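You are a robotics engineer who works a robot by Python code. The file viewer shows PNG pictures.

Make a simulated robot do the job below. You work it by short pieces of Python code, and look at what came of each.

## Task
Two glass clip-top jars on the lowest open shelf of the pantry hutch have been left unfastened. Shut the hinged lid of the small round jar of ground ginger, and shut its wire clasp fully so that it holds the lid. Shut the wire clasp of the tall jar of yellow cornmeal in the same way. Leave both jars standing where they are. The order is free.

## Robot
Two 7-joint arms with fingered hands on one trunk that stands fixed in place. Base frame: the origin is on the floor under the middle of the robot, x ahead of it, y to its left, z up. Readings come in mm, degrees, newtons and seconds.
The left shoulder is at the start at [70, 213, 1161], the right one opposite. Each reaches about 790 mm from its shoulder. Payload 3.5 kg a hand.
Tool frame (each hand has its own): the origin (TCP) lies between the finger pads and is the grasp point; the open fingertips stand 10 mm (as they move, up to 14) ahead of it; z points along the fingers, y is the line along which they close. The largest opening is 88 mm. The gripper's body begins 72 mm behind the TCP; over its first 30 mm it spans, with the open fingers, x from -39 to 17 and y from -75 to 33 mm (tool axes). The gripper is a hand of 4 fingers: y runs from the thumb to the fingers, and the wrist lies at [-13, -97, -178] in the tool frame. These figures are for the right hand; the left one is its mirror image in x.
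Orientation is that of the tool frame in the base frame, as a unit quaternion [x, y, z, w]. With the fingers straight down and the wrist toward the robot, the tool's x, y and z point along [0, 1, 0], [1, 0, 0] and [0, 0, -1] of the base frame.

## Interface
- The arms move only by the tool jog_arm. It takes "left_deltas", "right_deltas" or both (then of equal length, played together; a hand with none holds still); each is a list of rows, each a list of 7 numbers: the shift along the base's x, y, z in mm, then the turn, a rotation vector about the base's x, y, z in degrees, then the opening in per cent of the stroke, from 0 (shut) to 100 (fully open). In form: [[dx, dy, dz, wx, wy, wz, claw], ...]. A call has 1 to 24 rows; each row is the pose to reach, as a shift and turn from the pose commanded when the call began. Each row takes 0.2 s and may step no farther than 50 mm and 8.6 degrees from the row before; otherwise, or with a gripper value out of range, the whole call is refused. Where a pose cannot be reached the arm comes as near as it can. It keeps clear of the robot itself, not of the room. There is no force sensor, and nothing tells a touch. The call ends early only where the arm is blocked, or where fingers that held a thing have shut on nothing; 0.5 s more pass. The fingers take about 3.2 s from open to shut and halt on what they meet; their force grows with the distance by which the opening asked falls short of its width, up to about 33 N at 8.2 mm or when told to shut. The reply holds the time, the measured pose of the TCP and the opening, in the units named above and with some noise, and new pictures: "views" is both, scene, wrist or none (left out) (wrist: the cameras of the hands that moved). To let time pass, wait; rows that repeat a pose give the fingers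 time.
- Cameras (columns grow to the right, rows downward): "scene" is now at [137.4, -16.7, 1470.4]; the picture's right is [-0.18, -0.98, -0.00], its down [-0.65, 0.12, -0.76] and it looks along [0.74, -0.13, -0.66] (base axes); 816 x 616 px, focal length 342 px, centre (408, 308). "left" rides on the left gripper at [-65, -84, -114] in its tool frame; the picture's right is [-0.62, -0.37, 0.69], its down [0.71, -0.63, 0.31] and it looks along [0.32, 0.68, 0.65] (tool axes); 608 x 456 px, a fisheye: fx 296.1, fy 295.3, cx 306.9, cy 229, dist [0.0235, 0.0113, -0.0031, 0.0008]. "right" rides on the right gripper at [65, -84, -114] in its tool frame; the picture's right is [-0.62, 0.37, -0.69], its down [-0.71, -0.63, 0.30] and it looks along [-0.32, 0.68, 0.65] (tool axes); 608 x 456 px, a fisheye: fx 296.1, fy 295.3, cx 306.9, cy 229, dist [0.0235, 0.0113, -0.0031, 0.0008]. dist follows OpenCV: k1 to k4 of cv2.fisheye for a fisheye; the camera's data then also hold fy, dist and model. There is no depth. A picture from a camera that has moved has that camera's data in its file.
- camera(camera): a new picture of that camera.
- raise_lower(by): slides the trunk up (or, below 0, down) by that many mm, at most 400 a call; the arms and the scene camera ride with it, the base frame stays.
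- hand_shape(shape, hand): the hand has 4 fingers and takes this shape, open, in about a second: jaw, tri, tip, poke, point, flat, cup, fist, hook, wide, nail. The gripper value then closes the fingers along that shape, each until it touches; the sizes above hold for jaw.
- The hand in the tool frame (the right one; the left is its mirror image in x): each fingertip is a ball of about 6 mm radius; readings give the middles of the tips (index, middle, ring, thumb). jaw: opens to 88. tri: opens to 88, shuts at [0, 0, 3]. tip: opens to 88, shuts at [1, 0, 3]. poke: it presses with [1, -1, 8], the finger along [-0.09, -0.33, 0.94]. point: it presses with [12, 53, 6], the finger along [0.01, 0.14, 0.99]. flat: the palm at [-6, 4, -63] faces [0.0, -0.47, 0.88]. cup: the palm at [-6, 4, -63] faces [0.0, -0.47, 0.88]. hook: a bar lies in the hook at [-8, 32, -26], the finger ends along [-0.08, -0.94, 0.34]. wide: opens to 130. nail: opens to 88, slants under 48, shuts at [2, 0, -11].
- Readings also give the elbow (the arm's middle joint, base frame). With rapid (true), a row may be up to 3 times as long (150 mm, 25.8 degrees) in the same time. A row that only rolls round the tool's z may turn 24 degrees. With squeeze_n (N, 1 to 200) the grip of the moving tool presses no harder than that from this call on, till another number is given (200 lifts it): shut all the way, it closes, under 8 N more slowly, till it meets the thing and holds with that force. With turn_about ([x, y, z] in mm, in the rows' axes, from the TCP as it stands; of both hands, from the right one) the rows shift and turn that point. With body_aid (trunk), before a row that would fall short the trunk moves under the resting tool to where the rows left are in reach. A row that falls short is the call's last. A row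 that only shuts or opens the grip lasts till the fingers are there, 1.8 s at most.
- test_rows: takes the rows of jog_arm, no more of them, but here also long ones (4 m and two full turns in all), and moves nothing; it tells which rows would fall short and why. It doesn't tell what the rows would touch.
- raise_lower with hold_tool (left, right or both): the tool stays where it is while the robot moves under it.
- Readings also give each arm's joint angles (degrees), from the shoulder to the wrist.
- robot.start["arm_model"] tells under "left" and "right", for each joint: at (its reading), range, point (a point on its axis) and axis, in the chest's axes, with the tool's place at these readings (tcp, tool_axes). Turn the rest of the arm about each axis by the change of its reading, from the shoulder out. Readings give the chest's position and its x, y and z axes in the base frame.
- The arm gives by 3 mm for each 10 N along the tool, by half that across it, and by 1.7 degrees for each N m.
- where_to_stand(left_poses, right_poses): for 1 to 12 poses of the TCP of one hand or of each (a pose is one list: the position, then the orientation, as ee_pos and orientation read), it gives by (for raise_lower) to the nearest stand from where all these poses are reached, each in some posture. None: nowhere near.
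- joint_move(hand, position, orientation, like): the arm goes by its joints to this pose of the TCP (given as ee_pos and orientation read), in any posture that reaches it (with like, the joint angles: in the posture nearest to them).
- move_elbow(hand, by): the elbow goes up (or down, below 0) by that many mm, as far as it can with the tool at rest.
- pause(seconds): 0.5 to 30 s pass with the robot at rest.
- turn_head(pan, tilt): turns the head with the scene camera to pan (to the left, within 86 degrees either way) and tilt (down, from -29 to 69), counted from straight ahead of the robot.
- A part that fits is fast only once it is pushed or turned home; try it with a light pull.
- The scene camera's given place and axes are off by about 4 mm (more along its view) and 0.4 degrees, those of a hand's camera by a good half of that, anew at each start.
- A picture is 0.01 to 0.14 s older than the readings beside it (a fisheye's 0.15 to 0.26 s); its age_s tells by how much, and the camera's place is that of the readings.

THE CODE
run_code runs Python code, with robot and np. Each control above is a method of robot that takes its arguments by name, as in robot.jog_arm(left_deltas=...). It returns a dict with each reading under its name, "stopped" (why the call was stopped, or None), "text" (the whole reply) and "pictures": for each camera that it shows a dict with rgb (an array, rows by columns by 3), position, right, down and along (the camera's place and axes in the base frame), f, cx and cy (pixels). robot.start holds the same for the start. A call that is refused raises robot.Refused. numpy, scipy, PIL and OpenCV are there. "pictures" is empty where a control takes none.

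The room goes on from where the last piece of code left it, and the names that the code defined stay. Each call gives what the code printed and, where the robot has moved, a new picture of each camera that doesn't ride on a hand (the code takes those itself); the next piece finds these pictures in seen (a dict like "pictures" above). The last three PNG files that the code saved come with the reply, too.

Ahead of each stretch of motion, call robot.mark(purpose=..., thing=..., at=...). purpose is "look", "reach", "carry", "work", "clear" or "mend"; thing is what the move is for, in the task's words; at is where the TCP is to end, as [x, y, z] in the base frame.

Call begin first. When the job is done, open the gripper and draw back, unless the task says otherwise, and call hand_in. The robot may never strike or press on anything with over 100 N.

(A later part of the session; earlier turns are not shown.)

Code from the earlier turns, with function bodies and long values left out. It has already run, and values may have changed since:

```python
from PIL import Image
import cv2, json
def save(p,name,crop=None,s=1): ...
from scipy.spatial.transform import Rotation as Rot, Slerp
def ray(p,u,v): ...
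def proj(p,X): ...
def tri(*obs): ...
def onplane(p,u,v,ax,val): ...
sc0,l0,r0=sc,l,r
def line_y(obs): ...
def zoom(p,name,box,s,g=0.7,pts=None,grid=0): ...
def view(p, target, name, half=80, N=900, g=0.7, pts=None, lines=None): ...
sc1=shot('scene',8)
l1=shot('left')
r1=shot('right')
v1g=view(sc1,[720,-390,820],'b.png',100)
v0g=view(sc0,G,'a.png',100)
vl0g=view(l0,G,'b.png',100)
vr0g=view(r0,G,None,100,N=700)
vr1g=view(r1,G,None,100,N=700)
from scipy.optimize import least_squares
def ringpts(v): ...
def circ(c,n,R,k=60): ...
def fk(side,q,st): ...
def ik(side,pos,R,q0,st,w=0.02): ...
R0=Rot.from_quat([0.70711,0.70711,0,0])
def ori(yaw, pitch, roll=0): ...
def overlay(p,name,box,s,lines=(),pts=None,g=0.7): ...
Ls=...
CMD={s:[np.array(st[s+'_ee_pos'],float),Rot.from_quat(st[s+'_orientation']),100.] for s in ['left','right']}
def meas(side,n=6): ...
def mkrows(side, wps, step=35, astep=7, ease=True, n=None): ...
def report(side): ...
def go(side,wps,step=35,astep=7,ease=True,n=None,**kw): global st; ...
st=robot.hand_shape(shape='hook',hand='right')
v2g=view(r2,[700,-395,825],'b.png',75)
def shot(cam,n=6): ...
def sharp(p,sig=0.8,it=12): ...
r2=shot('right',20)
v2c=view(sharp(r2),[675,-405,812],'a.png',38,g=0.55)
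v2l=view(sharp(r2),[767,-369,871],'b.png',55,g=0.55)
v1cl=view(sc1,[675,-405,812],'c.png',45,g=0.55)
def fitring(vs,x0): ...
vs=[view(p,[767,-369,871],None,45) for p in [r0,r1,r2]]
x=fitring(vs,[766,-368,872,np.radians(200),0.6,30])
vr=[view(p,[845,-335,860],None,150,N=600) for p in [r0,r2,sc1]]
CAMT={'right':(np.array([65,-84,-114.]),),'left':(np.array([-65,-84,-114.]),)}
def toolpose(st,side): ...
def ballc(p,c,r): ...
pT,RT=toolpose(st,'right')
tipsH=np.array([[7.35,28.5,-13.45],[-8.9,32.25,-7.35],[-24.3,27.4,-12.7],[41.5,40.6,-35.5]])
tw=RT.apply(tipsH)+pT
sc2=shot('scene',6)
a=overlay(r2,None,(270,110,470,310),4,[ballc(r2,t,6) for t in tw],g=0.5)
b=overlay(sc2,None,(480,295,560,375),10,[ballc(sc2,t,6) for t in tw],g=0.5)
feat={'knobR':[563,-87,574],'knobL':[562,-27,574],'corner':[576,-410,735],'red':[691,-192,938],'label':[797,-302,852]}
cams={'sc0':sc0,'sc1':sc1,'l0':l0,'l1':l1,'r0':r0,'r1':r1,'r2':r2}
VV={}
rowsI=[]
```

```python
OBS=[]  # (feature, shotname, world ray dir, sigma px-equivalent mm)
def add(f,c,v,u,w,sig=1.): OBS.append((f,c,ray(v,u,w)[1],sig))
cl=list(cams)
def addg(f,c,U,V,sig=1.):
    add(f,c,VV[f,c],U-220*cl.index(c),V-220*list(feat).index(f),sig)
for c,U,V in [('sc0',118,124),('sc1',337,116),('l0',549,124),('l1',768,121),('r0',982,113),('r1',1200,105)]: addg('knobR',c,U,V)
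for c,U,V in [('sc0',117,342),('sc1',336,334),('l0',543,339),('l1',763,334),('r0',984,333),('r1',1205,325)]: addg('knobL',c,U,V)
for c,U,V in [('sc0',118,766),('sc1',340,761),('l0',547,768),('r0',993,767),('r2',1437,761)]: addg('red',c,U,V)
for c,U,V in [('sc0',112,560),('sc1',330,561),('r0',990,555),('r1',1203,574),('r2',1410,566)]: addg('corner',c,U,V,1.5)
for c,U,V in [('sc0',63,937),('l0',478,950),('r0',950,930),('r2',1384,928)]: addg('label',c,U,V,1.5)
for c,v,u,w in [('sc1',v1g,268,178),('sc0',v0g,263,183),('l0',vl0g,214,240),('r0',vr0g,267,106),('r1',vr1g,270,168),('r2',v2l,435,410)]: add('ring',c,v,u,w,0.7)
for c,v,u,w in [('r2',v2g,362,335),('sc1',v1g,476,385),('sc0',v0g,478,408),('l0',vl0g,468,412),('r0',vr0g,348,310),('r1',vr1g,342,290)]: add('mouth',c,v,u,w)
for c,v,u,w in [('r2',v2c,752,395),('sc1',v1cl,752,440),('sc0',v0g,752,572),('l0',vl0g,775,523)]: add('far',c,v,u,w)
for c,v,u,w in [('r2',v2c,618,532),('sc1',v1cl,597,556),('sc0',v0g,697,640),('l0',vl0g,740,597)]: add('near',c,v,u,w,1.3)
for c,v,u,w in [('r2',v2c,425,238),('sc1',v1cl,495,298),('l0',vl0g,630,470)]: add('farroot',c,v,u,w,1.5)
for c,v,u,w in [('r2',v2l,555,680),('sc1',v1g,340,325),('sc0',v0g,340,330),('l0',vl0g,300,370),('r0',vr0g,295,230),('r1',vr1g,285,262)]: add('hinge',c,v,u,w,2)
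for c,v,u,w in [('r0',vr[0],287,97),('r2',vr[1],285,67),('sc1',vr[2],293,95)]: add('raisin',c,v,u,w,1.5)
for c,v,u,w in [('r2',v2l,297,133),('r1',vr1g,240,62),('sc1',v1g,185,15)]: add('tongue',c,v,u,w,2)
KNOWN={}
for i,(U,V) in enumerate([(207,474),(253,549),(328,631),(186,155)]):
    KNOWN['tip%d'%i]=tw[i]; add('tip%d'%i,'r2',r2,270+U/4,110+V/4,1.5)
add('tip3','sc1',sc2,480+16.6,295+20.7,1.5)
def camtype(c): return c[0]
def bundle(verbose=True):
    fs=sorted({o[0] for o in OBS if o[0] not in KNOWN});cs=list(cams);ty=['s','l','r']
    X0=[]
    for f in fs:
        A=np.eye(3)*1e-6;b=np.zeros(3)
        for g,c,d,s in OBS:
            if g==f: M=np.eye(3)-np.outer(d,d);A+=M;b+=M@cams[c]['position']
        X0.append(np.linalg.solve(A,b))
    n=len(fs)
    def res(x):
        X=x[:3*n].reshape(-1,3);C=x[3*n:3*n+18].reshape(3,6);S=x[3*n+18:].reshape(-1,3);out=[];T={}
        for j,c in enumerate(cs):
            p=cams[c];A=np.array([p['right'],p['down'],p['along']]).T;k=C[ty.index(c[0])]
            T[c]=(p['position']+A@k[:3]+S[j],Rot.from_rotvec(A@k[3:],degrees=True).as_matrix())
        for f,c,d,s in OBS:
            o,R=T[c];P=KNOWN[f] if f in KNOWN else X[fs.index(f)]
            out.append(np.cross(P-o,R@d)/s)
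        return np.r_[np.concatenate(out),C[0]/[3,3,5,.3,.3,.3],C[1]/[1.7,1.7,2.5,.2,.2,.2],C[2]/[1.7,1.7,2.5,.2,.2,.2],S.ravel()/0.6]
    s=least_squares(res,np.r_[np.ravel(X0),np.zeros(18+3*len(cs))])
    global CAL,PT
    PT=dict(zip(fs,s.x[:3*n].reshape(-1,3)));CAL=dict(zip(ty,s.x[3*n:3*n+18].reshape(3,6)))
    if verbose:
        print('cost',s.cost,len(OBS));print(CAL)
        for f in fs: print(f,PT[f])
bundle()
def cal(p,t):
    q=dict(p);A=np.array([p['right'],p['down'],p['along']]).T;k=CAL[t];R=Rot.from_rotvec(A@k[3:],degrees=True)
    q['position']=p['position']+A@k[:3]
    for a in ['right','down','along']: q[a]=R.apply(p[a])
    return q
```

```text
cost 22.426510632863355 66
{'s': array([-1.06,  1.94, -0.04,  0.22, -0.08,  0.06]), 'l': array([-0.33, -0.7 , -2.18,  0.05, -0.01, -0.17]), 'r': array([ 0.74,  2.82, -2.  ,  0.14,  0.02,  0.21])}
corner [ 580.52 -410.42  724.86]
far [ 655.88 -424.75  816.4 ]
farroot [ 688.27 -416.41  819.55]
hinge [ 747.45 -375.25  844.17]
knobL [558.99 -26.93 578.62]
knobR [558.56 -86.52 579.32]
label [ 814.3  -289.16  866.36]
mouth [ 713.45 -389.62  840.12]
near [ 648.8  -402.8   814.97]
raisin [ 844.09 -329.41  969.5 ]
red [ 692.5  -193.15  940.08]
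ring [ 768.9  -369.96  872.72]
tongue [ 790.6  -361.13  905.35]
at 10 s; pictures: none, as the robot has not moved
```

```python
GC=np.array([713.5,-389.6,0]);ga=np.radians(20.6);gu=np.array([np.cos(ga),np.sin(ga),0]);gv=np.array([-np.sin(ga),np.cos(ga),0]);Z=np.array([0,0,1.])
def g(u,v,z): return GC+u*gu+v*gv+z*Z
def ginv(P): P=np.array(P)-GC;return np.stack([P@gu,P@gv,P@Z],-1)
def caps(a,b,r,n=4,r2=None):
    return np.c_[np.linspace(a,b,n),np.linspace(r,r if r2 is None else r2,n)]
def body(side='right'):
    S=[caps([x,-35,-94],[x,22,-62],13,5,11) for x in (-27,-10,7)]
    ax=np.array([0,.605,.796]);w=np.array([-13,-97,-178.]);nn=np.array([0,.796,-.605])
    S.append(np.array([np.r_[w+ax*72+24*(np.cos(t)*nn+np.sin(t)*np.array([1,0,0])),13] for t in np.arange(10)*.628]))
    S.append(caps(w,w+ax*45,46,3,37))
    c=np.array([65,-84,-114.]);al=np.array([-.32,.68,.65])
    S.append(caps(c-al*6,c-al*25,17,2));S.append(caps(c-al*20,w+ax*50,10,5))
    S=np.vstack(S)
    if side=='left': S[:,0]*=-1
    return S
def fing(tips,dirs,thumbbase,thumb):
    S=[]
    for t,d,x in zip(tips,dirs,(11,-9,-29)):
        t=np.array(t,float);pip=t-30*np.array(d)
        S+=[caps(t,pip,6,5,7.5),caps(pip,[x,25,-55],7.5,4,8)]
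    tb=np.array(thumbbase,float);th=np.array(thumb,float)
    S+=[caps(th,(th+tb)/2,6,5,8),caps((th+tb)/2,tb,11,3,12)]
    return np.vstack(S)
HOOK=np.vstack([fing(tipsH[:3],[[-.05,-.85,.52]]*3,[20,-18,-72],tipsH[3]),body()])
def sd_cyl(P,c,R,z0,z1):
    a=np.hypot(P[:,0]-c[0],P[:,1]-c[1])-R;b=np.maximum(z0-P[:,2],P[:,2]-z1)
    return np.minimum(np.maximum(a,b),0)+np.hypot(np.maximum(a,0),np.maximum(b,0))
def sd_box(P,lo,hi):
    q=np.maximum(np.array(lo)-P,P-np.array(hi));return np.linalg.norm(np.maximum(q,0),axis=1)+np.minimum(q.max(1),0)
ENV={'red':lambda P:np.minimum.reduce([sd_cyl(P,[692.5,-193],85,725,870),sd_cyl(P,[692.5,-193],76,725,922),sd_cyl(P,[692.5,-193],50,725,928),sd_cyl(P,[692.5,-193],18,725,946)]),
 'raisin':lambda P:np.minimum(sd_cyl(P,[844,-329.4],52,725,915),sd_cyl(P,[844,-329.4],44,725,971)),
 'frame':lambda P:sd_box(P,[578,-470,0],[602,-409,2000]),'wall':lambda P:sd_box(P,[580,-480,0],[1050,-453,2000]),
 'upper':lambda P:sd_box(P,[601,-470,1081],[1050,350,1100]),'shelf':lambda P:sd_box(P,[578,-470,0],[1050,350,733]),
 'oat':lambda P:sd_cyl(P,[835,-205],58,725,936),'flour':lambda P:sd_cyl(P,[740,95],97,725,925),
 'ginger':lambda P:np.minimum.reduce([sd_cyl(P,GC,32,725,842),sd_cyl(P,GC,51,725,775),np.linalg.norm(P-g(0,0,770),axis=1)-51])}
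def sd_lid(P,ang):
    q=ginv(P)-[36.9,0,844];a=np.radians(ang)
    s=-q[:,0]*np.cos(a)+q[:,2]*np.sin(a);h=q[:,0]*np.sin(a)+q[:,2]*np.cos(a)
    Q=np.c_[s,q[:,1],h]
    return np.minimum(sd_cyl(Q,[36.5,0],30,-1,9),sd_box(Q,[60,-6,-2],[77,6,4]))
def clear(S,pos,R):
    P=R.apply(S[:,:3])+pos
    return {k:round(float((f(P)-S[:,3]).min()),1) for k,f in ENV.items()}
def lidc(S,pos,R,ang): return (sd_lid(R.apply(S[:,:3])+pos,ang)-S[:,3])
def lidq(P,ang):
    q=ginv(P)-[36.9,0,844];a=np.radians(ang)
    return np.c_[-q[:,0]*np.cos(a)+q[:,2]*np.sin(a)-36.5,q[:,1],q[:,0]*np.sin(a)+q[:,2]*np.cos(a)]
from scipy.optimize import minimize
for pitch in (15,25,35):
  for roll in (20,40,60,80):
    def f(x):
        R=ori(x[3],pitch,roll);pos=g(*x[:3])-R.apply(tipsH[1])
        P=R.apply(HOOK[:,:3])+pos
        c={k:(fn(P)-HOOK[:,3]).min() for k,fn in ENV.items()}
        q=lidq(R.apply(tipsH[:3])+pos,127)
        pen=sum(max(0,(7 if k=='raisin' else 12)-v)**2 for k,v in c.items())+max(0,2-lidc(HOOK,pos,R,127).min())**2*3
        return np.hypot(q[:,0],q[:,1]).min()+pen+max(0,15-q[:,2].max())**2
    s=minimize(f,[88,-24,878,-8],method='Nelder-Mead',options=dict(initial_simplex=np.array([88,-24,878,-8])+np.vstack([np.zeros(4),np.eye(4)*4])));x=s.x
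    R=ori(x[3],pitch,roll);pos=g(*x[:3])-R.apply(tipsH[1])
    print(pitch,roll,x,round(s.fun,1),{k:v for k,v in clear(HOOK,pos,R).items() if v<25},lidq(R.apply(tipsH[:3])+pos,127).round().tolist())
```

```text
15 20 [ 78.51 -31.78 889.56 -10.54] 267.9 {'red': 4.6, 'raisin': 0.4, 'frame': 5.3} [[33.0, -16.0, 4.0], [25.0, -32.0, 6.0], [13.0, -40.0, -4.0]]
15 40 [ 82.31 -36.06 876.58 -12.96] 37.5 {'red': 11.8, 'raisin': 6.9, 'frame': 11.9, 'wall': 22.6} [[29.0, -24.0, 12.0], [17.0, -36.0, 17.0], [2.0, -40.0, 10.0]]
15 60 [ 84.3  -29.38 866.06 -25.1 ] 28.0 {'red': 12.0, 'raisin': 6.5, 'ginger': 22.1} [[24.0, -22.0, 18.0], [10.0, -29.0, 25.0], [-7.0, -27.0, 21.0]]
15 80 [ 86.44 -25.64 873.74  -9.16] 22.3 {'raisin': 8.8, 'frame': 12.0, 'ginger': 20.9} [[30.0, -22.0, 10.0], [17.0, -26.0, 22.0], [0.0, -22.0, 21.0]]
25 20 [ 78.66 -54.04 880.   -21.68] 87.6 {'red': 11.6, 'raisin': 2.1, 'frame': 22.3, 'wall': 9.5} [[29.0, -40.0, 12.0], [17.0, -54.0, 12.0], [6.0, -59.0, 0.0]]
25 40 [ 79.09 -39.15 874.79 -30.49] 37.9 {'red': 18.0, 'raisin': 7.5, 'wall': 20.8} [[29.0, -30.0, 14.0], [13.0, -39.0, 15.0], [-1.0, -38.0, 6.0]]
25 60 [ 75.24 -27.85 847.81 -11.92] 22.1 {'raisin': 12.5, 'frame': 12.0, 'ginger': 11.9} [[5.0, -21.0, 22.0], [-10.0, -28.0, 28.0], [-26.0, -27.0, 23.0]]
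25 80 [ 85.2  -24.4  866.73  -9.4 ] 20.7 {'raisin': 7.7, 'frame': 12.0, 'ginger': 21.8} [[26.0, -23.0, 15.0], [11.0, -24.0, 25.0], [-5.0, -20.0, 22.0]]
35 20 [ 76.07 -51.15 880.88 -36.06] 75.1 {'raisin': 3.0, 'wall': 10.6} [[31.0, -41.0, 13.0], [17.0, -51.0, 9.0], [6.0, -51.0, -4.0]]
35 40 [ 79.13 -39.7  874.73 -29.81] 37.9 {'raisin': 7.3, 'wall': 19.0} [[30.0, -32.0, 15.0], [13.0, -40.0, 15.0], [0.0, -38.0, 5.0]]
35 60 [ 87.72 -37.84 884.99 -14.14] 37.9 {'raisin': 7.8, 'frame': 19.7, 'wall': 20.6} [[43.0, -33.0, 11.0], [27.0, -38.0, 16.0], [12.0, -36.0, 8.0]]
35 80 [ 85.13 -24.99 862.79 -10.71] 20.7 {'raisin': 6.7, 'frame': 17.3} [[24.0, -25.0, 20.0], [8.0, -25.0, 27.0], [-7.0, -19.0, 21.0]]
at 10 s; pictures: none, as the robot has not moved
```

```python
def at(tip,P,R,c=None): return (np.array(P)-R.apply(tip),R,c)
def freeang(S,pos,R):
    ok=[a for a in range(0,128) if lidc(S,pos,R,a).min()>0]
    runs=[]
    for a in ok:
        if runs and runs[-1][1]==a-1: runs[-1][1]=a
        else: runs.append([a,a])
    return runs
def check(side,S,wps,tip,step=12,astep=5,lid=True,thr=16):
    rows,poses=mkrows(side,wps,step,astep,ease=False)
    for p,R,c in poses:
        print(ginv(p+R.apply(tip)).round() if lid else (p+R.apply(tip)).round(),{k:v for k,v in clear(S,p,R).items() if v<thr},(round(lidc(S,p,R,127).min(),1),freeang(S,p,R)) if lid else '')
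Rh=ori(-11,28,80);tm=tipsH[1]
win=[at(tm,g(-25,-15,885),ori(-13,27,65)),at(tm,g(60,-52,880),Rh),at(tm,g(84,-48,870),Rh)]
wcl=[at(tm,g(84,-26,866),Rh),at(tm,g(66,-22,880),Rh),at(tm,g(45,-18,890),Rh),at(tm,g(20,-14,892),Rh),at(tm,g(-5,-10,885),Rh)]
check('right',HOOK,win+wcl,tm)
for p,R,c in win+wcl:
    q,e=ik('right',p,R,np.array(st['right_joint angles']),st);P,_=fk('right',q,st);print(p,q,round(e,1),P[3],P[4],P[5])
```

```text
[-70.  38. 908.] {'frame': 4.8} (np.float64(120.9), [[0, 127]])
[-65.  32. 906.] {'frame': -0.8} (np.float64(114.9), [[0, 127]])
[-60.  25. 904.] {'frame': -6.2} (np.float64(109.1), [[0, 127]])
[-56.  19. 901.] {'frame': -5.4} (np.float64(103.4), [[0, 127]])
[-51.  13. 899.] {'frame': -8.4} (np.float64(97.7), [[0, 127]])
[-46.   7. 897.] {'frame': -8.7} (np.float64(92.1), [[0, 127]])
[-41.   2. 894.] {'frame': -7.9, 'wall': 12.9} (np.float64(86.5), [[0, 127]])
[-36.  -4. 891.] {'frame': -10.4, 'wall': 9.2} (np.float64(80.9), [[0, 127]])
[-31.  -9. 888.] {'frame': -5.0, 'wall': 5.9} (np.float64(75.3), [[0, 27], [37, 127]])
[-26. -14. 886.] {'frame': -7.2, 'wall': 3.1} (np.float64(69.7), [[0, 127]])
[-17. -19. 885.] {'frame': -12.8, 'wall': 2.0} (np.float64(61.4), [[0, 26], [33, 127]])
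[ -7. -23. 884.] {'frame': -14.1, 'wall': 1.5} (np.float64(52.5), [[0, 15], [49, 127]])
[  4. -28. 883.] {'frame': -14.8, 'wall': 1.0} (np.float64(43.8), [[0, 16], [58, 127]])
[ 14. -32. 883.] {'frame': -12.5, 'wall': 0.5} (np.float64(35.3), [[0, 19], [68, 127]])
[ 24. -37. 882.] {'frame': -14.0, 'wall': 0.2} (np.float64(27.2), [[0, 25], [58, 127]])
[ 35. -41. 881.] {'frame': -15.3, 'wall': -0.2} (np.float64(20.1), [[0, 127]])
[ 45. -46. 881.] {'frame': -16.9, 'wall': -0.4} (np.float64(15.4), [[0, 127]])
[ 56. -50. 880.] {'frame': -18.2, 'wall': -1.0} (np.float64(13.3), [[0, 127]])
[ 66. -51. 877.] {'frame': -15.2, 'wall': 1.9} (np.float64(10.3), [[0, 39], [60, 127]])
[ 77. -49. 873.] {'frame': -7.7, 'wall': 7.4} (np.float64(8.2), [[0, 37], [75, 127]])
[ 84. -44. 869.] {'frame': 0.8, 'wall': 14.6} (np.float64(7.0), [[0, 37], [93, 127]])
[ 84. -33. 867.] {'raisin': 12.8, 'frame': 9.7} (np.float64(2.9), [[0, 36], [106, 127]])
[ 80. -25. 869.] {'raisin': 12.0, 'frame': 14.1} (np.float64(-2.6), [[0, 35], [115, 119]])
[ 71. -23. 876.] {'frame': 12.3} (np.float64(-11.0), [[0, 36]])
[ 61. -21. 882.] {'frame': 10.7} (np.float64(-3.6), [[0, 36]])
[ 51. -19. 887.] {'frame': 8.9} (np.float64(7.7), [[0, 35], [117, 127]])
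[ 40. -17. 890.] {'frame': 7.6} (np.float64(18.3), [[0, 36], [103, 127]])
[ 29. -15. 891.] {'frame': 5.3} (np.float64(28.1), [[0, 36], [91, 127]])
[ 17. -14. 891.] {'frame': 0.4} (np.float64(37.1), [[0, 29], [81, 127]])
[  6. -12. 888.] {'frame': -2.7} (np.float64(44.1), [[0, 21], [71, 127]])
[ -5. -10. 885.] {'frame': -5.0, 'wall': 15.2} (np.float64(51.1), [[0, 15], [62, 127]])
[ 688.46 -378.95  887.03] [142.36   4.4  -28.57  83.49 -17.54   4.43  70.62] 0.0 [ 269.1  -249.19 1097.07] [ 447.79 -356.8  1016.88] [ 507.79 -370.98  979.18]
[ 783.72 -384.54  889.52] [123.68  14.99 -12.14  45.17  -8.59 -15.11  80.24] 0.0 [ 321.46 -294.98 1014.13] [ 531.45 -368.52  993.3 ] [ 600.67 -381.66  977.2 ]
[ 804.78 -372.35  879.52] [116.34  14.82  -7.59  33.67  -5.64 -19.76  79.61] 0.1 [ 337.37 -291.96  980.88] [ 551.48 -355.86  977.52] [ 621.7  -369.46  967.19]
[ 797.04 -351.75  875.52] [121.18  11.36 -10.95  44.32  -5.87 -14.01  82.6 ] 0.0 [ 331.18 -276.29 1005.35] [ 544.96 -336.51  980.67] [ 613.99 -348.88  963.2 ]
[ 778.78 -354.34  889.52] [127.21  10.48 -13.82  53.    -7.55 -11.22  83.11] 0.0 [ 316.98 -273.27 1032.78] [ 527.64 -339.26  998.07] [ 595.74 -351.47  977.21]
[ 757.72 -357.99  899.52] [132.74   9.55 -16.68  61.39  -9.46  -8.28  83.26] 0.0 [ 301.42 -269.93 1056.66] [ 507.75 -342.96 1011.59] [ 574.68 -355.12  987.21]
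[ 732.91 -363.04  901.52] [137.74   8.54 -19.78  70.33 -11.78  -4.34  82.94] 0.0 [ 285.33 -266.29 1077.05] [ 484.8  -348.06 1018.2 ] [ 549.88 -360.18  989.21]
[ 708.1  -368.09  894.52] [141.4    7.62 -22.65  78.71 -14.14   0.25  82.08] 0.0 [ 272.35 -262.93 1091.23] [ 462.53 -353.31 1016.41] [ 525.07 -365.23  982.21]
at 10 s; pictures: none, as the robot has not moved
```

```python
c2=cal(r2,'r')
print('wall',[onplane(c2,u/2,v/2,2,1083) for u,v in [(690,120),(880,155),(1040,215)]],[onplane(c2,u/2,v/2,2,728) for u,v in [(520,720),(535,790)]])
print('frame rear edge',[onplane(c2,u/2,v/2,1,-410) for u,v in [(610,742),(790,578),(1100,205)]])
win=[at(tm,g(-15,5,895),ori(-18,27,40)),at(tm,g(52,-42,888),ori(-24,28,62)),at(tm,g(80,-44,872),ori(-22,28,68))]
wcl=[at(tm,g(85,-27,866),ori(-16,28,74)),at(tm,g(66,-21,880),ori(-15,28,70)),at(tm,g(45,-14,890),ori(-15,28,60)),at(tm,g(20,-8,888),ori(-15,28,50)),at(tm,g(-5,-4,875),ori(-15,28,40))]
check('right',HOOK,win+wcl,tm)
```

```text
wall [array([1008.14, -453.55, 1083.  ]), array([ 753.72, -448.72, 1083.  ]), array([ 653.1 , -456.37, 1083.  ])] [array([ 676.01, -451.6 ,  728.  ]), array([ 631.23, -449.87,  728.  ])]
frame rear edge [array([ 599.19, -410.  ,  824.79]), array([ 599.41, -410.  ,  914.45]), array([ 600.93, -410.  , 1065.24])]
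[-65.  39. 908.] {'frame': 7.3} (np.float64(116.9), [[0, 127]])
[-56.  32. 906.] {'frame': 4.2} (np.float64(107.0), [[0, 127]])
[-47.  26. 904.] {'frame': 6.4} (np.float64(97.4), [[0, 127]])
[-38.  20. 901.] {'frame': 7.2} (np.float64(88.0), [[0, 127]])
[-29.  14. 899.] {'frame': 11.3} (np.float64(78.9), [[0, 127]])
[-20.   8. 896.] {'frame': 14.0} (np.float64(70.0), [[0, 35], [51, 127]])
[-11.   2. 895.] {} (np.float64(61.9), [[0, 27], [64, 127]])
[ -3.  -4. 894.] {} (np.float64(54.6), [[0, 26], [71, 127]])
[  6. -11. 893.] {} (np.float64(47.2), [[0, 28], [76, 127]])
[ 15. -17. 892.] {} (np.float64(39.7), [[0, 31], [83, 127]])
[ 23. -23. 891.] {'wall': 13.7} (np.float64(32.2), [[0, 36], [90, 127]])
[ 32. -29. 890.] {'wall': 11.3} (np.float64(24.7), [[0, 42], [97, 127]])
[ 41. -35. 889.] {'wall': 9.1} (np.float64(17.6), [[0, 51], [99, 127]])
[ 50. -40. 888.] {'wall': 7.2} (np.float64(13.0), [[0, 127]])
[ 60. -43. 884.] {'wall': 8.9} (np.float64(7.2), [[0, 45], [73, 127]])
[ 70. -43. 878.] {'wall': 11.9} (np.float64(2.9), [[0, 42], [83, 127]])
[ 80. -43. 872.] {'wall': 15.5} (np.float64(3.2), [[0, 43], [96, 127]])
[ 84. -32. 868.] {'raisin': 10.8} (np.float64(0.8), [[0, 40], [109, 127]])
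[ 80. -25. 870.] {'raisin': 10.8} (np.float64(-4.5), [[0, 38], [115, 115]])
[ 71. -23. 877.] {} (np.float64(-9.6), [[0, 39]])
[ 61. -20. 882.] {} (np.float64(-3.5), [[0, 40]])
[ 52. -16. 887.] {} (np.float64(7.1), [[0, 42], [118, 127]])
[ 42. -13. 890.] {} (np.float64(16.7), [[0, 45], [107, 127]])
[ 32. -11. 889.] {} (np.float64(24.3), [[0, 40], [98, 127]])
[ 22.  -8. 888.] {'frame': 13.6} (np.float64(31.7), [[0, 31], [89, 127]])
[ 13.  -7. 884.] {'frame': 10.9} (np.float64(36.6), [[0, 23], [80, 127]])
[  4.  -6. 880.] {'frame': 9.0} (np.float64(40.9), [[0, 15], [73, 127]])
[ -5.  -4. 875.] {'frame': 7.3} (np.float64(45.6), [[0, 9], [66, 127]])
at 10 s; pictures: none, as the robot has not moved
```

```python
ENV['wall']=lambda P:sd_box(P,[580,-480,0],[1050,-450,2000])
BASE=Rot.from_euler('y',-52.8,degrees=True)*R0
def ypr(R): return (R*BASE.inv()).as_euler('ZYX',degrees=True)
def optpath(S,tip,X0,margins,extra=None,wend=(3,3,3,.3,.3,.3),fix=None,dm=16,keep=0.02):
    # X0: N x 6 (tip xyz, ypr); first fixed
    X0=np.array(X0,float);N=len(X0);sc_=np.array([1,1,1,2.5,2.5,1.2])
    def res(x):
        X=np.vstack([X0[0],x.reshape(-1,6)])
        Rm=(Rot.from_euler('ZYX',X[1:,3:],degrees=True)*BASE).as_matrix()
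        P=(np.einsum('nij,kj->nki',Rm,S[:,:3]-tip)+X[1:,None,:3]);Pf=P.reshape(-1,3);out=[]
        for k,f in {**ENV,**(extra or {})}.items():
            d=(f(Pf).reshape(N-1,-1)-S[:,3]);m=margins.get(k,dm)
            out.append(np.sqrt((np.maximum(0,m-d)**2).sum(1)+1e-9)*1.5)
        out+=[(np.diff(X,2,axis=0)*sc_).ravel()*0.5,(np.diff(X,axis=0)*sc_).ravel()*0.1,(X[-1]-X0[-1])*wend,((X-X0)*keep).ravel()]
        return np.concatenate(out)
    s=least_squares(res,X0[1:].ravel(),max_nfev=40)
    return np.vstack([X0[0],s.x.reshape(-1,6)])
def toX(side,wps,tip,step=14,astep=5):
    rows,poses=mkrows(side,wps,step,astep,ease=False)
    return np.array([np.r_[p+R.apply(tip),ypr(R)] for p,R,c in [CMD[side]]+poses])
def fromX(X,tip): return [at(tip,x[:3],ori(*x[3:])) for x in X]
def showX(S,X,tip,lid=True,thr=16):
    for i,(x,(p,R,c)) in enumerate(zip(X,fromX(X,tip))):
        print(i,ginv(x[:3]).round() if lid else x[:3].round(),x[3:].round(),{k:v for k,v in clear(S,p,R).items() if v<thr},(float(round(lidc(S,p,R,127).min(),1)),freeang(S,p,R)) if lid else '')
X0=toX('right',win+[at(tm,g(86,-27,865),ori(-15,29,76))],tm)
Xin=optpath(HOOK,tm,X0,{'raisin':7,'lid':5,'wall':13,'frame':15,'ginger':12},{'lid':lambda P:sd_lid(P,127)})
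showX(HOOK,Xin,tm)
```

```text
0 [-74.  45. 910.] [-14.  22.  15.] {'frame': 9.5} (126.9, [[0, 127]])
1 [-59.  43. 909.] [-15.  22.  16.] {'frame': 14.7} (112.7, [[0, 127]])
2 [-45.  38. 908.] [-17.  21.  17.] {} (99.1, [[0, 127]])
3 [-31.  31. 907.] [-18.  21.  19.] {} (86.3, [[0, 127]])
4 [-18.  23. 906.] [-18.  21.  20.] {} (74.7, [[0, 127]])
5 [ -6.  14. 905.] [-19.  21.  23.] {} (63.8, [[0, 40], [48, 52], [64, 127]])
6 [  7.   5. 904.] [-19.  21.  25.] {} (53.0, [[0, 40], [75, 127]])
7 [ 19.  -5. 902.] [-19.  21.  28.] {} (42.1, [[0, 44], [89, 127]])
8 [ 32. -14. 900.] [-19.  21.  31.] {} (31.0, [[0, 51], [98, 127]])
9 [ 44. -23. 898.] [-19.  21.  34.] {} (19.9, [[0, 61], [107, 127]])
10 [ 55. -31. 894.] [-18.  22.  37.] {'wall': 15.9} (9.2, [[0, 75], [115, 127]])
11 [ 66. -36. 890.] [-17.  22.  41.] {'wall': 13.4} (4.8, [[0, 49], [67, 68], [80, 127]])
12 [ 75. -39. 884.] [-17.  23.  46.] {'wall': 12.9} (4.9, [[0, 45], [83, 127]])
13 [ 81. -41. 878.] [-16.  23.  52.] {'raisin': 13.5, 'frame': 15.5, 'wall': 13.5} (5.0, [[0, 41], [97, 127]])
14 [ 85. -39. 873.] [-14.  24.  58.] {'raisin': 10.6, 'frame': 15.0} (4.6, [[0, 38], [108, 127]])
15 [ 87. -34. 869.] [-13.  25.  65.] {'raisin': 8.2, 'frame': 15.0} (4.9, [[0, 36], [110, 127]])
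16 [ 86. -28. 865.] [-11.  27.  72.] {'raisin': 6.5, 'frame': 14.8} (3.6, [[0, 34], [114, 127]])
at 10 s; pictures: none, as the robot has not moved
```

```python
CA={'right':RT.inv().apply([r2['right'],r2['down'],r2['along']])}
_p,_R=toolpose(st,'left');CA['left']=_R.inv().apply([l1['right'],l1['down'],l1['along']])
def simcam(side,p,R):
    q={k:v for k,v in r2.items() if k not in('rgb','fl')};q['position']=p+R.apply(CAMT[side][0])
    q['right'],q['down'],q['along']=R.apply(CA[side]);return q
for i,(p,R,c) in enumerate(fromX(Xin,tm)):
    q=simcam('right',p,R);print(i,q['position'].round(),proj(q,[g(-66,0,816),g(-33,0,820),g(59,0,873)]).round().tolist())
```

```text
0 [ 505. -262.  960.] [[283.0, 327.0], [267.0, 294.0], [255.0, 188.0]]
1 [ 523. -255.  960.] [[291.0, 341.0], [273.0, 307.0], [257.0, 195.0]]
2 [ 540. -252.  960.] [[300.0, 354.0], [280.0, 320.0], [258.0, 202.0]]
3 [ 558. -252.  961.] [[309.0, 369.0], [287.0, 333.0], [258.0, 210.0]]
4 [ 575. -254.  962.] [[320.0, 384.0], [294.0, 348.0], [259.0, 218.0]]
5 [ 592. -258.  963.] [[331.0, 399.0], [303.0, 363.0], [260.0, 228.0]]
6 [ 609. -262.  965.] [[344.0, 415.0], [314.0, 379.0], [262.0, 238.0]]
7 [ 625. -267.  967.] [[359.0, 432.0], [326.0, 396.0], [265.0, 250.0]]
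8 [ 641. -273.  969.] [[377.0, 447.0], [341.0, 412.0], [269.0, 263.0]]
9 [ 656. -279.  971.] [[397.0, 461.0], [359.0, 428.0], [276.0, 277.0]]
10 [ 670. -285.  972.] [[420.0, 472.0], [380.0, 441.0], [285.0, 291.0]]
11 [ 682. -290.  974.] [[445.0, 478.0], [403.0, 449.0], [297.0, 303.0]]
12 [ 693. -295.  975.] [[472.0, 477.0], [428.0, 451.0], [312.0, 311.0]]
13 [ 700. -300.  977.] [[497.0, 468.0], [453.0, 445.0], [327.0, 314.0]]
14 [ 705. -305.  980.] [[519.0, 453.0], [474.0, 432.0], [339.0, 311.0]]
15 [ 705. -309.  985.] [[536.0, 429.0], [490.0, 412.0], [348.0, 303.0]]
16 [ 704. -315.  989.] [[548.0, 403.0], [502.0, 388.0], [354.0, 291.0]]
at 10 s; pictures: none, as the robot has not moved
```

```python
W=fromX(Xin,tm)
robot.mark(purpose='reach',thing='hinged lid of the ginger jar',at=W[-1][0].round().tolist())
go('right',W[1:7],step=20,astep=6)
r3=shot('right',16);c3=cal(sharp(r3),'r');st3=st
v3c=view(c3,[675,-405,812],'a.png',38,g=0.55)
v3l=view(c3,[775,-365,875],'b.png',60,g=0.55)
save(r3,'c.png',s=2)
```

```text
stopped: None | pos [ 704.1 -355.5  885.9] err [-1.04  0.82 -1.01] rot err [ 0.01  0.3  -0.24] w 40.0 
 tips [[7.9, 28.0, -13.8], [-8.8, 31.4, -7.9], [-24.1, 26.8, -12.6], [41.1, 40.0, -34.8]] q [139.6, -6.1, -29.6, 83.5, -9.2, 8.7, 44.7] chest [2.7, -1.2, 879.9]
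at 12 s; pictures: scene, a.png, b.png, c.png
```

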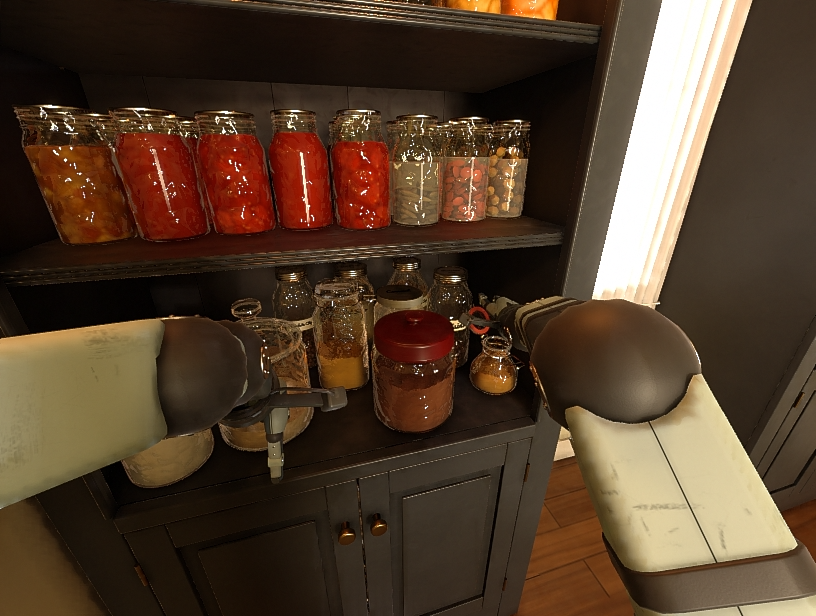

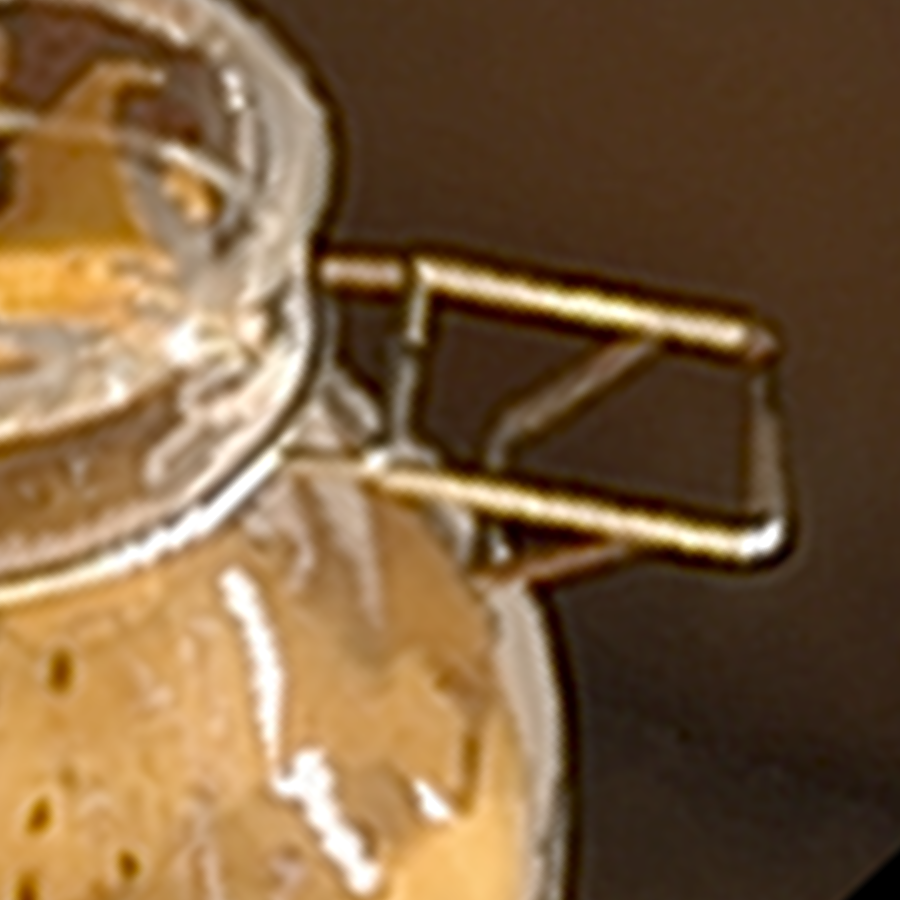

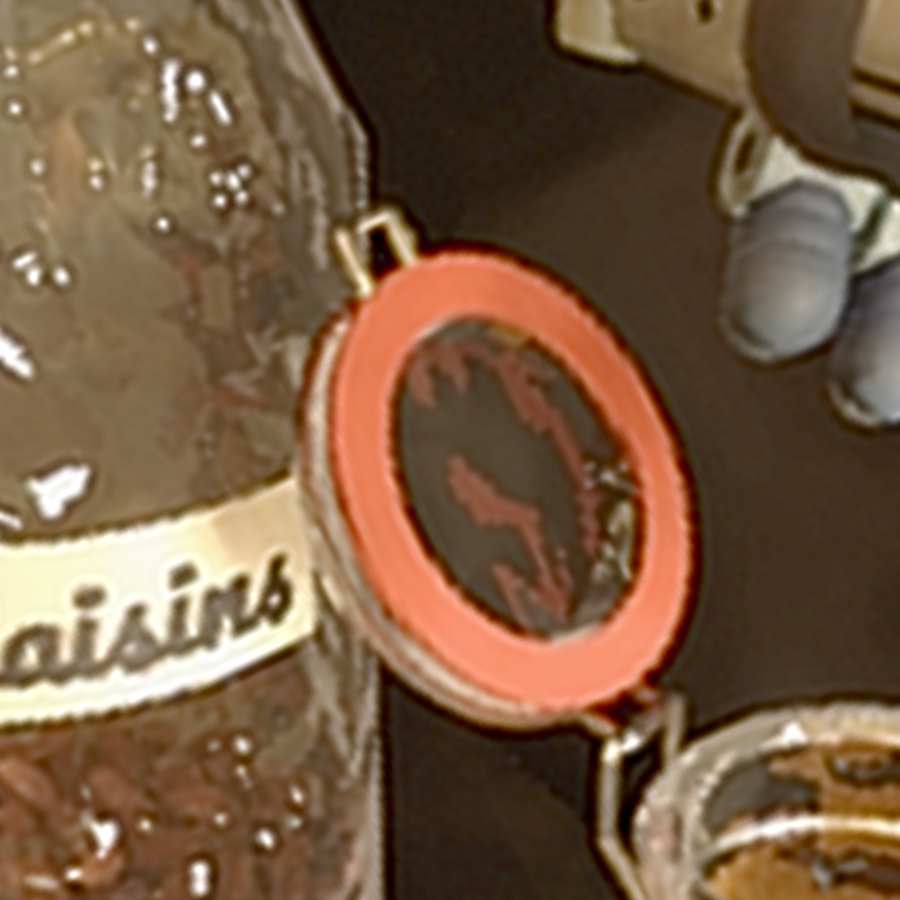

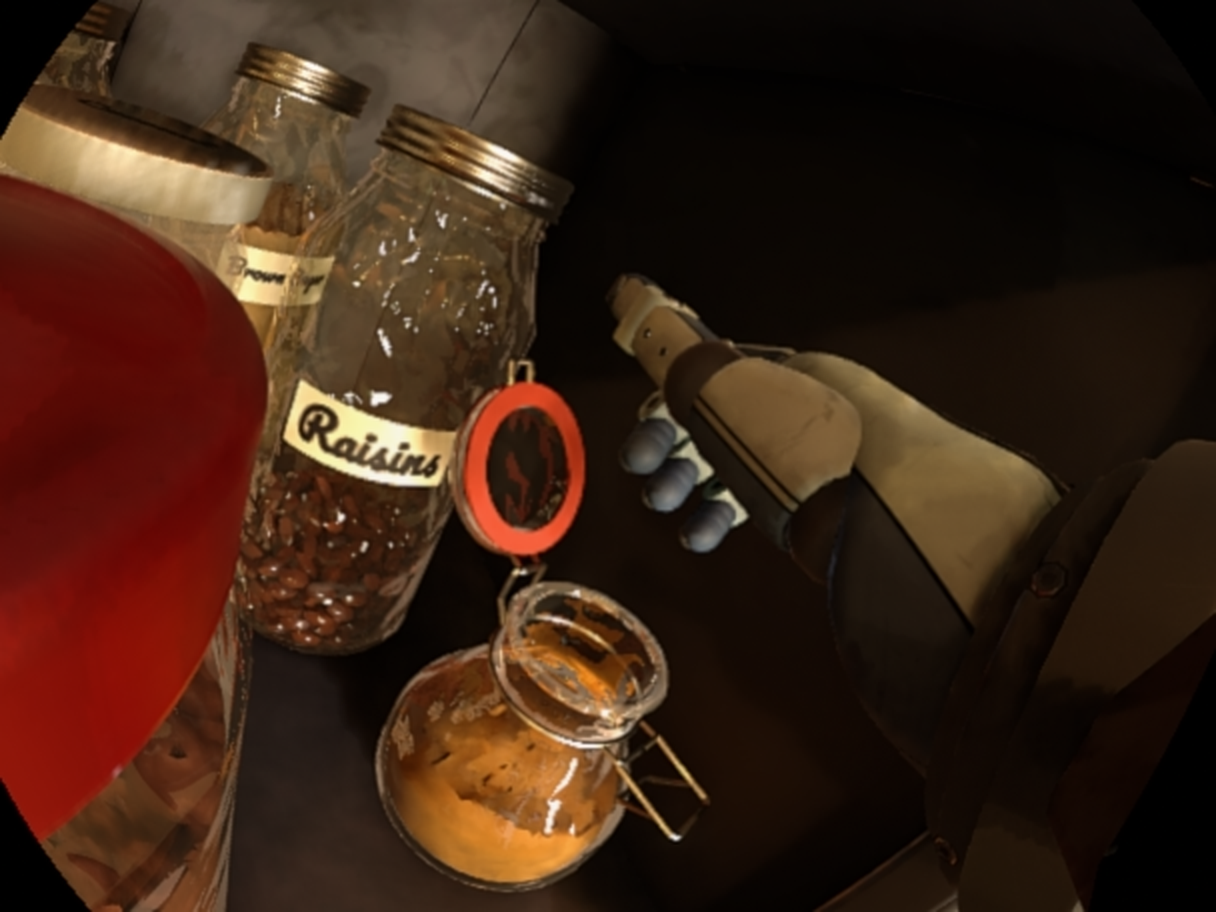

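```python
def addc(f,c,v,u,w,sig=1.):
    # v is a view of the calibrated camera: undo the calibration turn
    p=cams[c];A=np.array([p['right'],p['down'],p['along']]).T;R=Rot.from_rotvec(A@CAL[c[0]][3:],degrees=True)
    OBS.append((f,c,R.inv().apply(ray(v,u,w)[1]),sig))
cams['r3']=r3
for f,v,u,w,s in [('far',v3c,768,340,.7),('near',v3c,775,548,.7),('farroot',v3c,420,270,.7),('nearroot',v3c,398,475,.7),('tabfar',v3c,497,428,1),('tabnear',v3c,472,585,1),('ring',v3l,512,480,1),('tongue',v3l,366,222,.7),('hinge',v3l,645,722,1)]: addc(f,'r3',v,u,w,s)
add('nearroot','r2',v2c,285,368,1.5);add('tabfar','r2',v2c,480,428,1.5);add('tabnear','r2',v2c,385,532,1.5)
vm=view(c3,PT['mouth'],None,45,N=600,g=0.55);vq=view(c3,[844,-329,900],None,110,N=600,g=0.5)
bundle()
for f in ['far','near','farroot','nearroot','tabfar','tabnear','ring','tongue','hinge','mouth','raisin']: print(f,ginv(PT[f]))
c3=cal(sharp(r3),'r')
nl=-gu*np.cos(np.radians(37))+Z*np.sin(np.radians(37))
overlay(c3,'a.png',(60,30,420,456),2.6,[circ(PT['ring'],nl,30),circ(PT['ring']-9*nl,nl,30),circ(PT['mouth'],Z,31),circ([844,-329.4,969],Z,44),circ([844,-329.4,905],Z,52),circ([844,-329.4,850],Z,52),circ([844,-329.4,740],Z,52),circ(g(0,0,765),Z,51),circ([692.5,-193,920],Z,76)],g=0.5)
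```

```text
cost 26.59348285652883 78
{'s': array([-0.88,  1.72,  0.45,  0.17, -0.09,  0.06]), 'l': array([-0.12, -0.46, -2.19,  0.06,  0.02, -0.12]), 'r': array([ 0.48,  2.5 , -2.25,  0.13, -0.01,  0.2 ])}
corner [ 579.92 -409.84  725.22]
far [ 654.71 -423.83  817.11]
farroot [ 682.43 -411.97  823.92]
hinge [ 745.43 -374.79  845.23]
knobL [558.1  -26.92 579.44]
knobR [557.65 -86.39 580.14]
label [ 812.81 -288.71  866.72]
mouth [ 712.32 -388.96  840.43]
near [ 645.44 -400.08  817.91]
nearroot [ 671.88 -387.86  825.39]
raisin [ 842.98 -328.9   969.43]
red [ 691.57 -192.97  940.2 ]
ring [ 767.69 -369.33  872.91]
tabfar [ 674.29 -411.01  809.6 ]
tabnear [ 669.02 -395.35  807.67]
tongue [ 789.51 -360.07  904.29]
far [-67.08 -11.35 817.11]
near [-67.39  14.13 817.91]
farroot [-36.95 -10.   823.92]
nearroot [-38.35  16.27 825.39]
tabfar [-44.23  -6.25 809.6 ]
tabnear [-43.66  10.27 807.67]
ring [ 57.86  -0.1  872.91]
tongue [ 81.54   0.9  904.29]
hinge [ 35.09   2.63 845.23]
mouth [ -0.88   1.02 840.43]
raisin [142.56  11.26 969.43]
at 12 s; pictures: a.png
```

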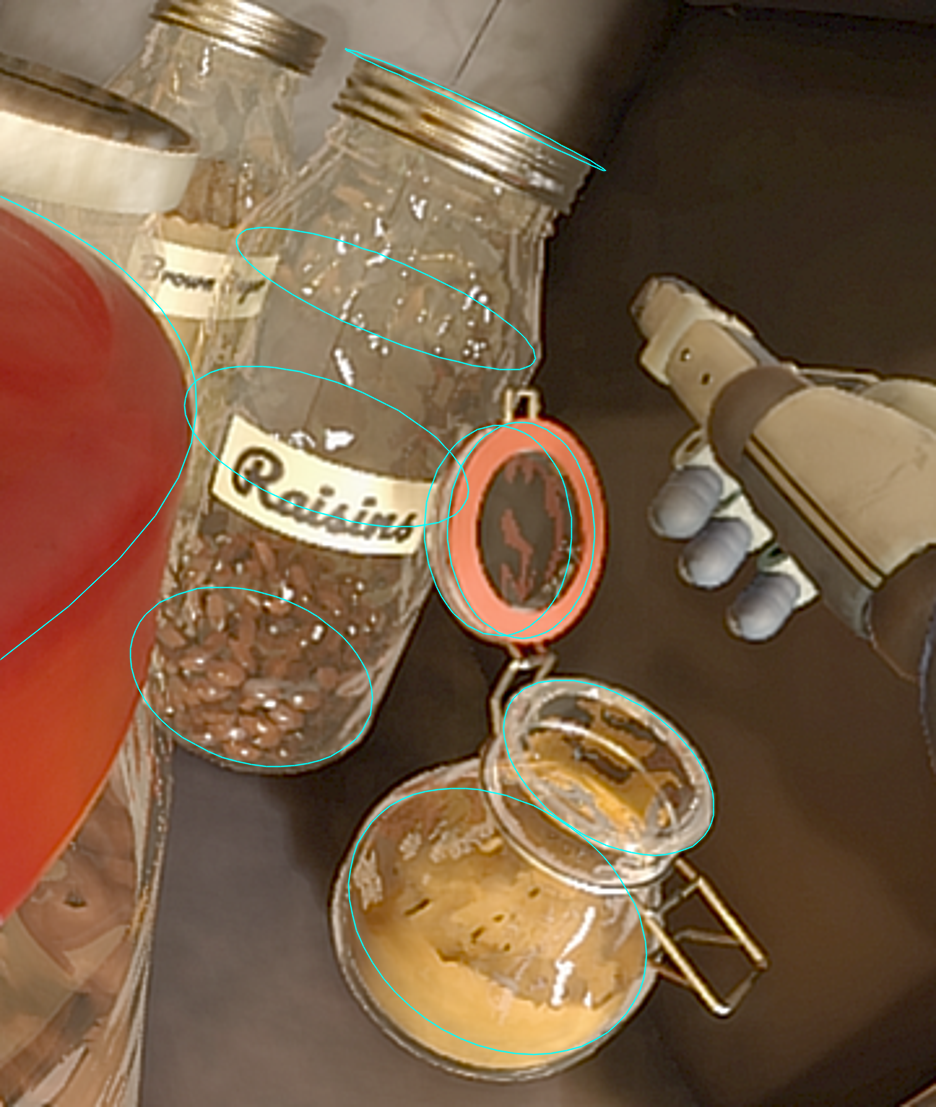

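```python
go('right',W[7:],step=12,astep=5)
r4=shot('right',6);c4=cal(r4,'r');save(r4,'a.png',s=2)
s4=shot('scene',3);zoom(s4,'b.png',(420,260,580,410),6)
```

```text
stopped: None | pos [ 796.6 -351.3  868.5] err [-0.72  0.67 -1.63] rot err [-0.32  0.02 -0.08] w 40.0 
 tips [[7.9, 28.0, -13.8], [-8.8, 31.4, -7.9], [-24.1, 26.8, -12.6], [41.1, 40.0, -34.8]] q [122.3, 11.8, -9.1, 47.1, -3.9, -10.9, 71.8] chest [3.1, 0.9, 880.9]
at 15 s; pictures: scene, a.png, b.png
```

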